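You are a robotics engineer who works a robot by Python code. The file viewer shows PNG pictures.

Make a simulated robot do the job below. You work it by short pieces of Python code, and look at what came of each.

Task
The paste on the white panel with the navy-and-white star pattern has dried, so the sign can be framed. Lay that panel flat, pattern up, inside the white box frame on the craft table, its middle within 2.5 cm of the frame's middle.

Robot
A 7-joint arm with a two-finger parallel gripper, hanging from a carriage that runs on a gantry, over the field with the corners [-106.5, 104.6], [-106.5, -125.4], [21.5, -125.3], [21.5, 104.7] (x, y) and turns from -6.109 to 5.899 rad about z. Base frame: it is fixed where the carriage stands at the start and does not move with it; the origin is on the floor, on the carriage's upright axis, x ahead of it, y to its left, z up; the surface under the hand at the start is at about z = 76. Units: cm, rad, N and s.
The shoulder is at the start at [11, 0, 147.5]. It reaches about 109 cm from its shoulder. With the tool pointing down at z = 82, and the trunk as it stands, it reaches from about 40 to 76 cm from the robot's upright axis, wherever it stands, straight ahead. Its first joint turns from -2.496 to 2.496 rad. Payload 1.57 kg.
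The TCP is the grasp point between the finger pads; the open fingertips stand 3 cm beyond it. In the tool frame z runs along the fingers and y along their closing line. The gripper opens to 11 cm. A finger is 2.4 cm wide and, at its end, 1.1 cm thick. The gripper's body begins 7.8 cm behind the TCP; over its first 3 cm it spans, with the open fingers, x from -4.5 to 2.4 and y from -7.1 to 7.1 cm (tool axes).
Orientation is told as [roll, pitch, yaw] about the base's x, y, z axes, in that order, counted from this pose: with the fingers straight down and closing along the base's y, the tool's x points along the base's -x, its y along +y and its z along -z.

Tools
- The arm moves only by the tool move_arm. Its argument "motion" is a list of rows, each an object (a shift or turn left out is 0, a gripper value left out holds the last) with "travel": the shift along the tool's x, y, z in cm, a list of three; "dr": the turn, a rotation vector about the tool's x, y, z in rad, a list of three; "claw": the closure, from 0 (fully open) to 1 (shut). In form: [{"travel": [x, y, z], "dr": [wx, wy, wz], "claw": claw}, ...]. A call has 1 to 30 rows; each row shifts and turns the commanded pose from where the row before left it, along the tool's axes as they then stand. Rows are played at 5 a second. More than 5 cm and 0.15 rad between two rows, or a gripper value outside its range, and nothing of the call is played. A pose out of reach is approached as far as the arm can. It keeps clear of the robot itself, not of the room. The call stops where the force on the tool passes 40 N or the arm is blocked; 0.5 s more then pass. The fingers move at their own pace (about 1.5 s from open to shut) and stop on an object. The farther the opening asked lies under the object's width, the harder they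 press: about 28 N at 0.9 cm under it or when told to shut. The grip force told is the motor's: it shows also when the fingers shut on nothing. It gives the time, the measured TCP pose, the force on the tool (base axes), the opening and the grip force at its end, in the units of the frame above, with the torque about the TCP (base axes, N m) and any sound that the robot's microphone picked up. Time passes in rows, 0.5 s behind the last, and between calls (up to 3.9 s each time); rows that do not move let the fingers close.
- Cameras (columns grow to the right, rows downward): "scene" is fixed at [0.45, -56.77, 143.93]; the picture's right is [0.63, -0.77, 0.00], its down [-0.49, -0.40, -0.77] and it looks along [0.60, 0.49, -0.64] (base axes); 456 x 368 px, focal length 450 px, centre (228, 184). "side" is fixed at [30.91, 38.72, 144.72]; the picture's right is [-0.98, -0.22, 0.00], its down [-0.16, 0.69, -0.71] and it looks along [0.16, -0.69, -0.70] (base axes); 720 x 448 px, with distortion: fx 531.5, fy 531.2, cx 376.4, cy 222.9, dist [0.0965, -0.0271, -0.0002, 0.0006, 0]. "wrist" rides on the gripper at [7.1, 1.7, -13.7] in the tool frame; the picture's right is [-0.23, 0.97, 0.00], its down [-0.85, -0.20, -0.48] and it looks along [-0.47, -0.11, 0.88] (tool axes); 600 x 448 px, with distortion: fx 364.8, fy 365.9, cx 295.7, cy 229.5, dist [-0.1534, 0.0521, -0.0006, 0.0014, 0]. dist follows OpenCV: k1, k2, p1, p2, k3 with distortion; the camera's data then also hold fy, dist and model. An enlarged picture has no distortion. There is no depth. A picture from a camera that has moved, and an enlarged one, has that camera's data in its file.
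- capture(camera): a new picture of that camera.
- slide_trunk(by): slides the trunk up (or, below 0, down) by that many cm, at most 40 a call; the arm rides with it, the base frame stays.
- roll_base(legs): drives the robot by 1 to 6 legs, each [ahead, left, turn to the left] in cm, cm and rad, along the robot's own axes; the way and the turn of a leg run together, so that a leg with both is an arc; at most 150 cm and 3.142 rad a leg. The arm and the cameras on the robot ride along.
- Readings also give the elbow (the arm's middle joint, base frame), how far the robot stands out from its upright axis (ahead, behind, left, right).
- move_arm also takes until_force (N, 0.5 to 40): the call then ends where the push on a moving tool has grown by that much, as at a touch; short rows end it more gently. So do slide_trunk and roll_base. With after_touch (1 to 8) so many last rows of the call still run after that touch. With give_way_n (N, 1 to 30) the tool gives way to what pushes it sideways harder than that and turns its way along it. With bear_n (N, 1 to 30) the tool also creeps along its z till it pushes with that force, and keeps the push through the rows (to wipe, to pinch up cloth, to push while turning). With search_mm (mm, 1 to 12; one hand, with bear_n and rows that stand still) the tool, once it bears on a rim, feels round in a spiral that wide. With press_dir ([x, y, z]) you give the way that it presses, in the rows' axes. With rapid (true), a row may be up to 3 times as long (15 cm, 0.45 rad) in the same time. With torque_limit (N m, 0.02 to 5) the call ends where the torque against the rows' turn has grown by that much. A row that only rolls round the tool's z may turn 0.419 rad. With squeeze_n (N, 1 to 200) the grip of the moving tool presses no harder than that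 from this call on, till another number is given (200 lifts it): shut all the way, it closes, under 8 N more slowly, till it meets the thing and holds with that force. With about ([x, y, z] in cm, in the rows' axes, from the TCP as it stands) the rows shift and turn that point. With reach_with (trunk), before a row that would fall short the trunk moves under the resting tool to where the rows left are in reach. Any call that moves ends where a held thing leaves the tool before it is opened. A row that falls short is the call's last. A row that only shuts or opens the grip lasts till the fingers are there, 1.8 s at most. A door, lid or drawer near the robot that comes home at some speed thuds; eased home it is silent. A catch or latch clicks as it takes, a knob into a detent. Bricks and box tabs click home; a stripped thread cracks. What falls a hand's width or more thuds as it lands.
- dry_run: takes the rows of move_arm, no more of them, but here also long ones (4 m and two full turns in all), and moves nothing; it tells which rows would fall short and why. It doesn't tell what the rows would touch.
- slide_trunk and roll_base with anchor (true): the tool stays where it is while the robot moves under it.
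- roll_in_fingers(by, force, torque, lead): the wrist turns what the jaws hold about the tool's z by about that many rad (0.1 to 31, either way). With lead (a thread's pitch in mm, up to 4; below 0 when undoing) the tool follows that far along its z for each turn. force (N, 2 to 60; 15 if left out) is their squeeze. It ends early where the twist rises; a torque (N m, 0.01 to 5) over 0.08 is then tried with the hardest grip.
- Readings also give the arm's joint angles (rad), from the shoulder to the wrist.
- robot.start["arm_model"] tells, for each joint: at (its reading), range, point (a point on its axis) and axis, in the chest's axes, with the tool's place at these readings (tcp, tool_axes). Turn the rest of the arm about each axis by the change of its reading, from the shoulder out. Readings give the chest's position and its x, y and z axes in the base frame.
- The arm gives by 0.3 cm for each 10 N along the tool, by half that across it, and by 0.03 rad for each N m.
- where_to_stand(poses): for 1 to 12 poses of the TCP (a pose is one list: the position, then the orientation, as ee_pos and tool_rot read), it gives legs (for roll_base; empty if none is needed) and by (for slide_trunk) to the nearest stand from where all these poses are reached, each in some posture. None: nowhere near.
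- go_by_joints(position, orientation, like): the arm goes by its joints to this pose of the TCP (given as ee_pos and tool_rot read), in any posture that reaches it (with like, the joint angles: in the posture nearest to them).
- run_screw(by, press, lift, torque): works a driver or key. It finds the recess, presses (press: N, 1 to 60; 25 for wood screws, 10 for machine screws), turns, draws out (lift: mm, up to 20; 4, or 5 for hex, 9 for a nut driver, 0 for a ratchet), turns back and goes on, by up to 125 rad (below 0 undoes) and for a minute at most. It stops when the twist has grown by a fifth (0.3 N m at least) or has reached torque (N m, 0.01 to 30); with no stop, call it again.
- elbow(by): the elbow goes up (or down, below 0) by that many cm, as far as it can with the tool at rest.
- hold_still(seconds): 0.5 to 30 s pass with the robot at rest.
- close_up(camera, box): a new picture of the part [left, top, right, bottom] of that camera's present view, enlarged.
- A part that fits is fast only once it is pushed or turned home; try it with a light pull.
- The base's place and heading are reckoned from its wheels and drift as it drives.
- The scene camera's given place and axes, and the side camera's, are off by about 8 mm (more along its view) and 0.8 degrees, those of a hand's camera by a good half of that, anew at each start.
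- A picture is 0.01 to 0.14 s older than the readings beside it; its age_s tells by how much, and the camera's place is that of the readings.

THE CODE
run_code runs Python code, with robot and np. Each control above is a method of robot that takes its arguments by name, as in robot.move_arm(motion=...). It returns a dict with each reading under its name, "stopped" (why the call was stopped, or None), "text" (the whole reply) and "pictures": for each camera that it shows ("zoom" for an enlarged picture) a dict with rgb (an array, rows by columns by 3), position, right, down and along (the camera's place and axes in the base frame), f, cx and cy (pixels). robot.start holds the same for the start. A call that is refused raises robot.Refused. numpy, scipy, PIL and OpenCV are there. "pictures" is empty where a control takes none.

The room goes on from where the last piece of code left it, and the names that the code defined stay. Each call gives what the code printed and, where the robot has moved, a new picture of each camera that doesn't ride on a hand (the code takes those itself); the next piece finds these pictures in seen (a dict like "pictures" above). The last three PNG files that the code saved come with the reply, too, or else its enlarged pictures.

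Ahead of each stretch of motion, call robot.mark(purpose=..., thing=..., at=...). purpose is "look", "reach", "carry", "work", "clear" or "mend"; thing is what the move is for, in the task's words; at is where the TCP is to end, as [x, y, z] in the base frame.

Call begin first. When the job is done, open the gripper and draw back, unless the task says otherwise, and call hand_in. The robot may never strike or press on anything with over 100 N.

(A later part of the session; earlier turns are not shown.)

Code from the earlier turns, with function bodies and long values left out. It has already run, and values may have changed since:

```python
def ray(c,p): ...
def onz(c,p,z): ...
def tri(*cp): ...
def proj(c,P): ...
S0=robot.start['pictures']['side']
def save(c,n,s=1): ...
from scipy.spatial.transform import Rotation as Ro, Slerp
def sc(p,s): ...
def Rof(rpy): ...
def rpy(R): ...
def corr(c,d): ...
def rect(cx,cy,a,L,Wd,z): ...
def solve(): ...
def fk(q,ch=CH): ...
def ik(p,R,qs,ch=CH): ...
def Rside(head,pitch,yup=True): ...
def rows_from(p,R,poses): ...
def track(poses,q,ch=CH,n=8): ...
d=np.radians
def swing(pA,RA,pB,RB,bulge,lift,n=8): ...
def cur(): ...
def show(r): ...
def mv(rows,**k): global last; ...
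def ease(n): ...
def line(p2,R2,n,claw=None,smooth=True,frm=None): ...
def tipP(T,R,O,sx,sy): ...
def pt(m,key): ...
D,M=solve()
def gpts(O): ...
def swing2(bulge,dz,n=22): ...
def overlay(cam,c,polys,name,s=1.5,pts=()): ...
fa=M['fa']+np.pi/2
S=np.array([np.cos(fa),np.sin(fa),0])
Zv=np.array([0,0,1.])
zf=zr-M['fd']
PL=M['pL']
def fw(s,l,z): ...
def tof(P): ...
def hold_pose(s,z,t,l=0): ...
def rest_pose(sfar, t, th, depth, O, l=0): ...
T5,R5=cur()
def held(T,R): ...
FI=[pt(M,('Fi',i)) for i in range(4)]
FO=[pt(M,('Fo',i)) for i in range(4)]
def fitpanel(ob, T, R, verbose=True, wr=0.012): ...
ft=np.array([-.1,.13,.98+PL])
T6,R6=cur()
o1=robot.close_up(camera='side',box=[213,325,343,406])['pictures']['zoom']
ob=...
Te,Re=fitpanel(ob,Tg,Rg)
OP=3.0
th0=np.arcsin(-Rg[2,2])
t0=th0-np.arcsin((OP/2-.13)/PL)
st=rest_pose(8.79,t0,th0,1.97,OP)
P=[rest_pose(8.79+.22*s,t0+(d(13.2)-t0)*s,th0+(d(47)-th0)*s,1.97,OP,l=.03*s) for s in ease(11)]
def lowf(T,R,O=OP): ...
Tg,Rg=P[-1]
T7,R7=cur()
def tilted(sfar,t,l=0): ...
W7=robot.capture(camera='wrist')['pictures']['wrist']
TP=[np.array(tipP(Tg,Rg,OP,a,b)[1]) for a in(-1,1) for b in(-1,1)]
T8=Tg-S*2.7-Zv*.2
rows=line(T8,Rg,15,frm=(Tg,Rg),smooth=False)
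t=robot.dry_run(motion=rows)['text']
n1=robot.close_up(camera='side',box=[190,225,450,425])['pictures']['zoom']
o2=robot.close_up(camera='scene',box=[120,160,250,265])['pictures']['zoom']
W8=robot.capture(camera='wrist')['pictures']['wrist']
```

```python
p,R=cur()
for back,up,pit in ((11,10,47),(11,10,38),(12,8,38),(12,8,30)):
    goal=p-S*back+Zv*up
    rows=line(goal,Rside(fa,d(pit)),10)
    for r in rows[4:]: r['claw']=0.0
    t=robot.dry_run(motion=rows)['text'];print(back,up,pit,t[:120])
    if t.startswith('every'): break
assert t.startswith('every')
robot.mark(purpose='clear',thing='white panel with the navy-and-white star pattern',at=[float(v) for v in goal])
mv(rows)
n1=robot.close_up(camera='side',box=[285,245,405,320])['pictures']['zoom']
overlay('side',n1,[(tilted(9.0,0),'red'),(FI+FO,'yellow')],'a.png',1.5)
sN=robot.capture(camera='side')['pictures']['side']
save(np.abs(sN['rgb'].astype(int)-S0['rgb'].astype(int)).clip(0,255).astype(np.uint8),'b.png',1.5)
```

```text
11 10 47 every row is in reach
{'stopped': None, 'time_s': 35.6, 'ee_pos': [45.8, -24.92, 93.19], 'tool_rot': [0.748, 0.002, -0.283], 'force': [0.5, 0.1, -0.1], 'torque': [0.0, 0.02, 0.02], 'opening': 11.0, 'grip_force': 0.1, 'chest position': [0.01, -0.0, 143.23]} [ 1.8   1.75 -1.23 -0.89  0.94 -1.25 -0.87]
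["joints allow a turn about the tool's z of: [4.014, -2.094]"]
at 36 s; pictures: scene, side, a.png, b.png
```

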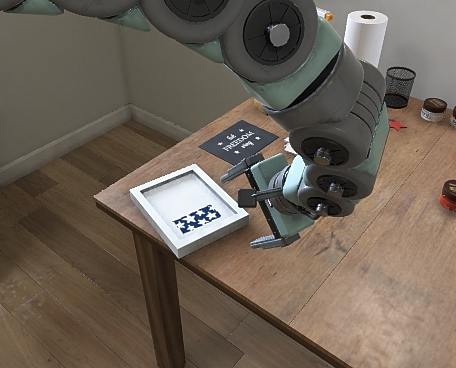

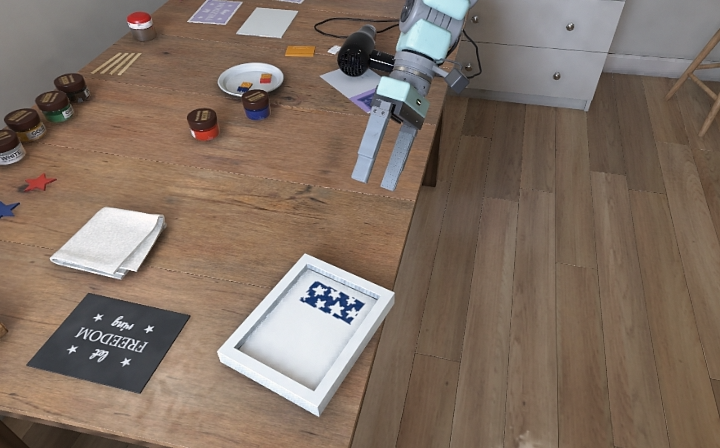

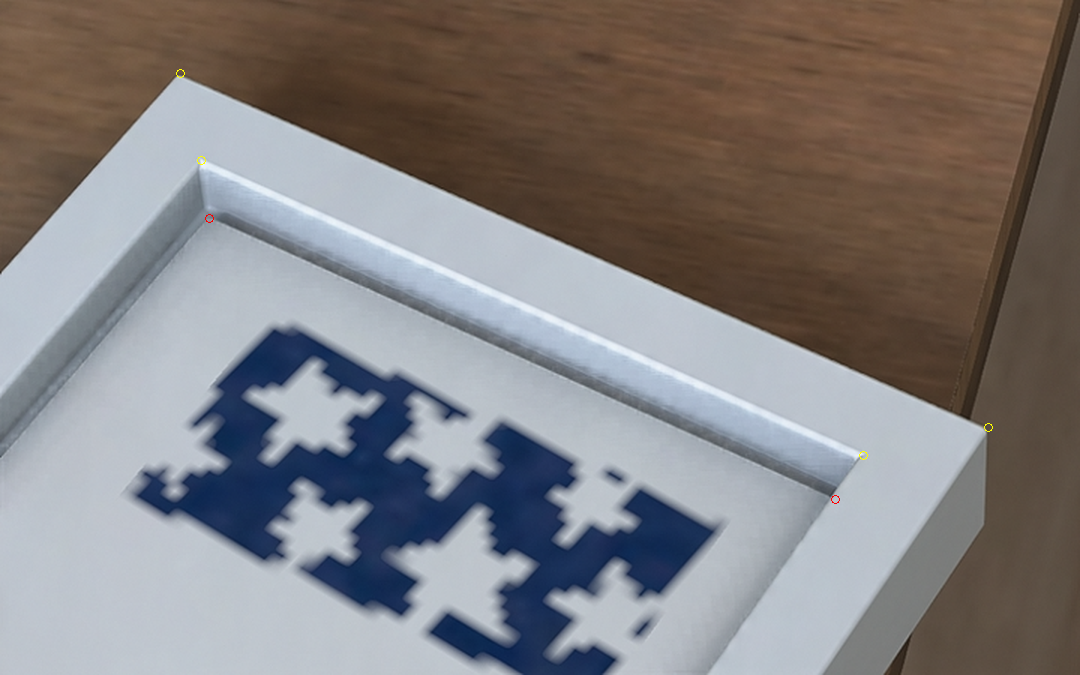

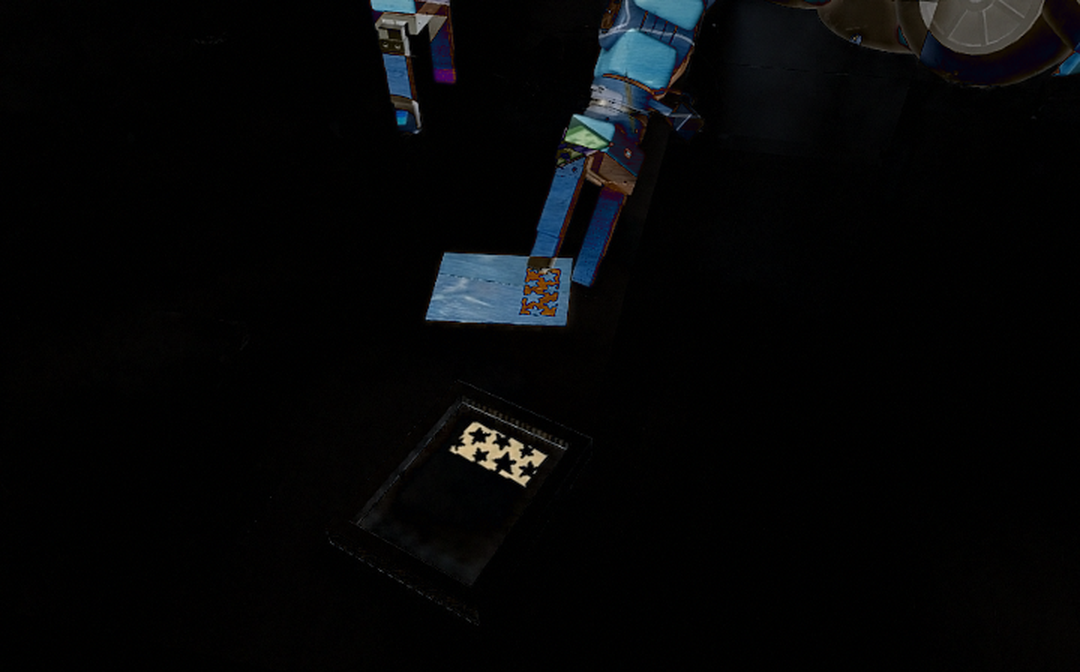

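Request:
hand_in()

```text
Handed in.
```

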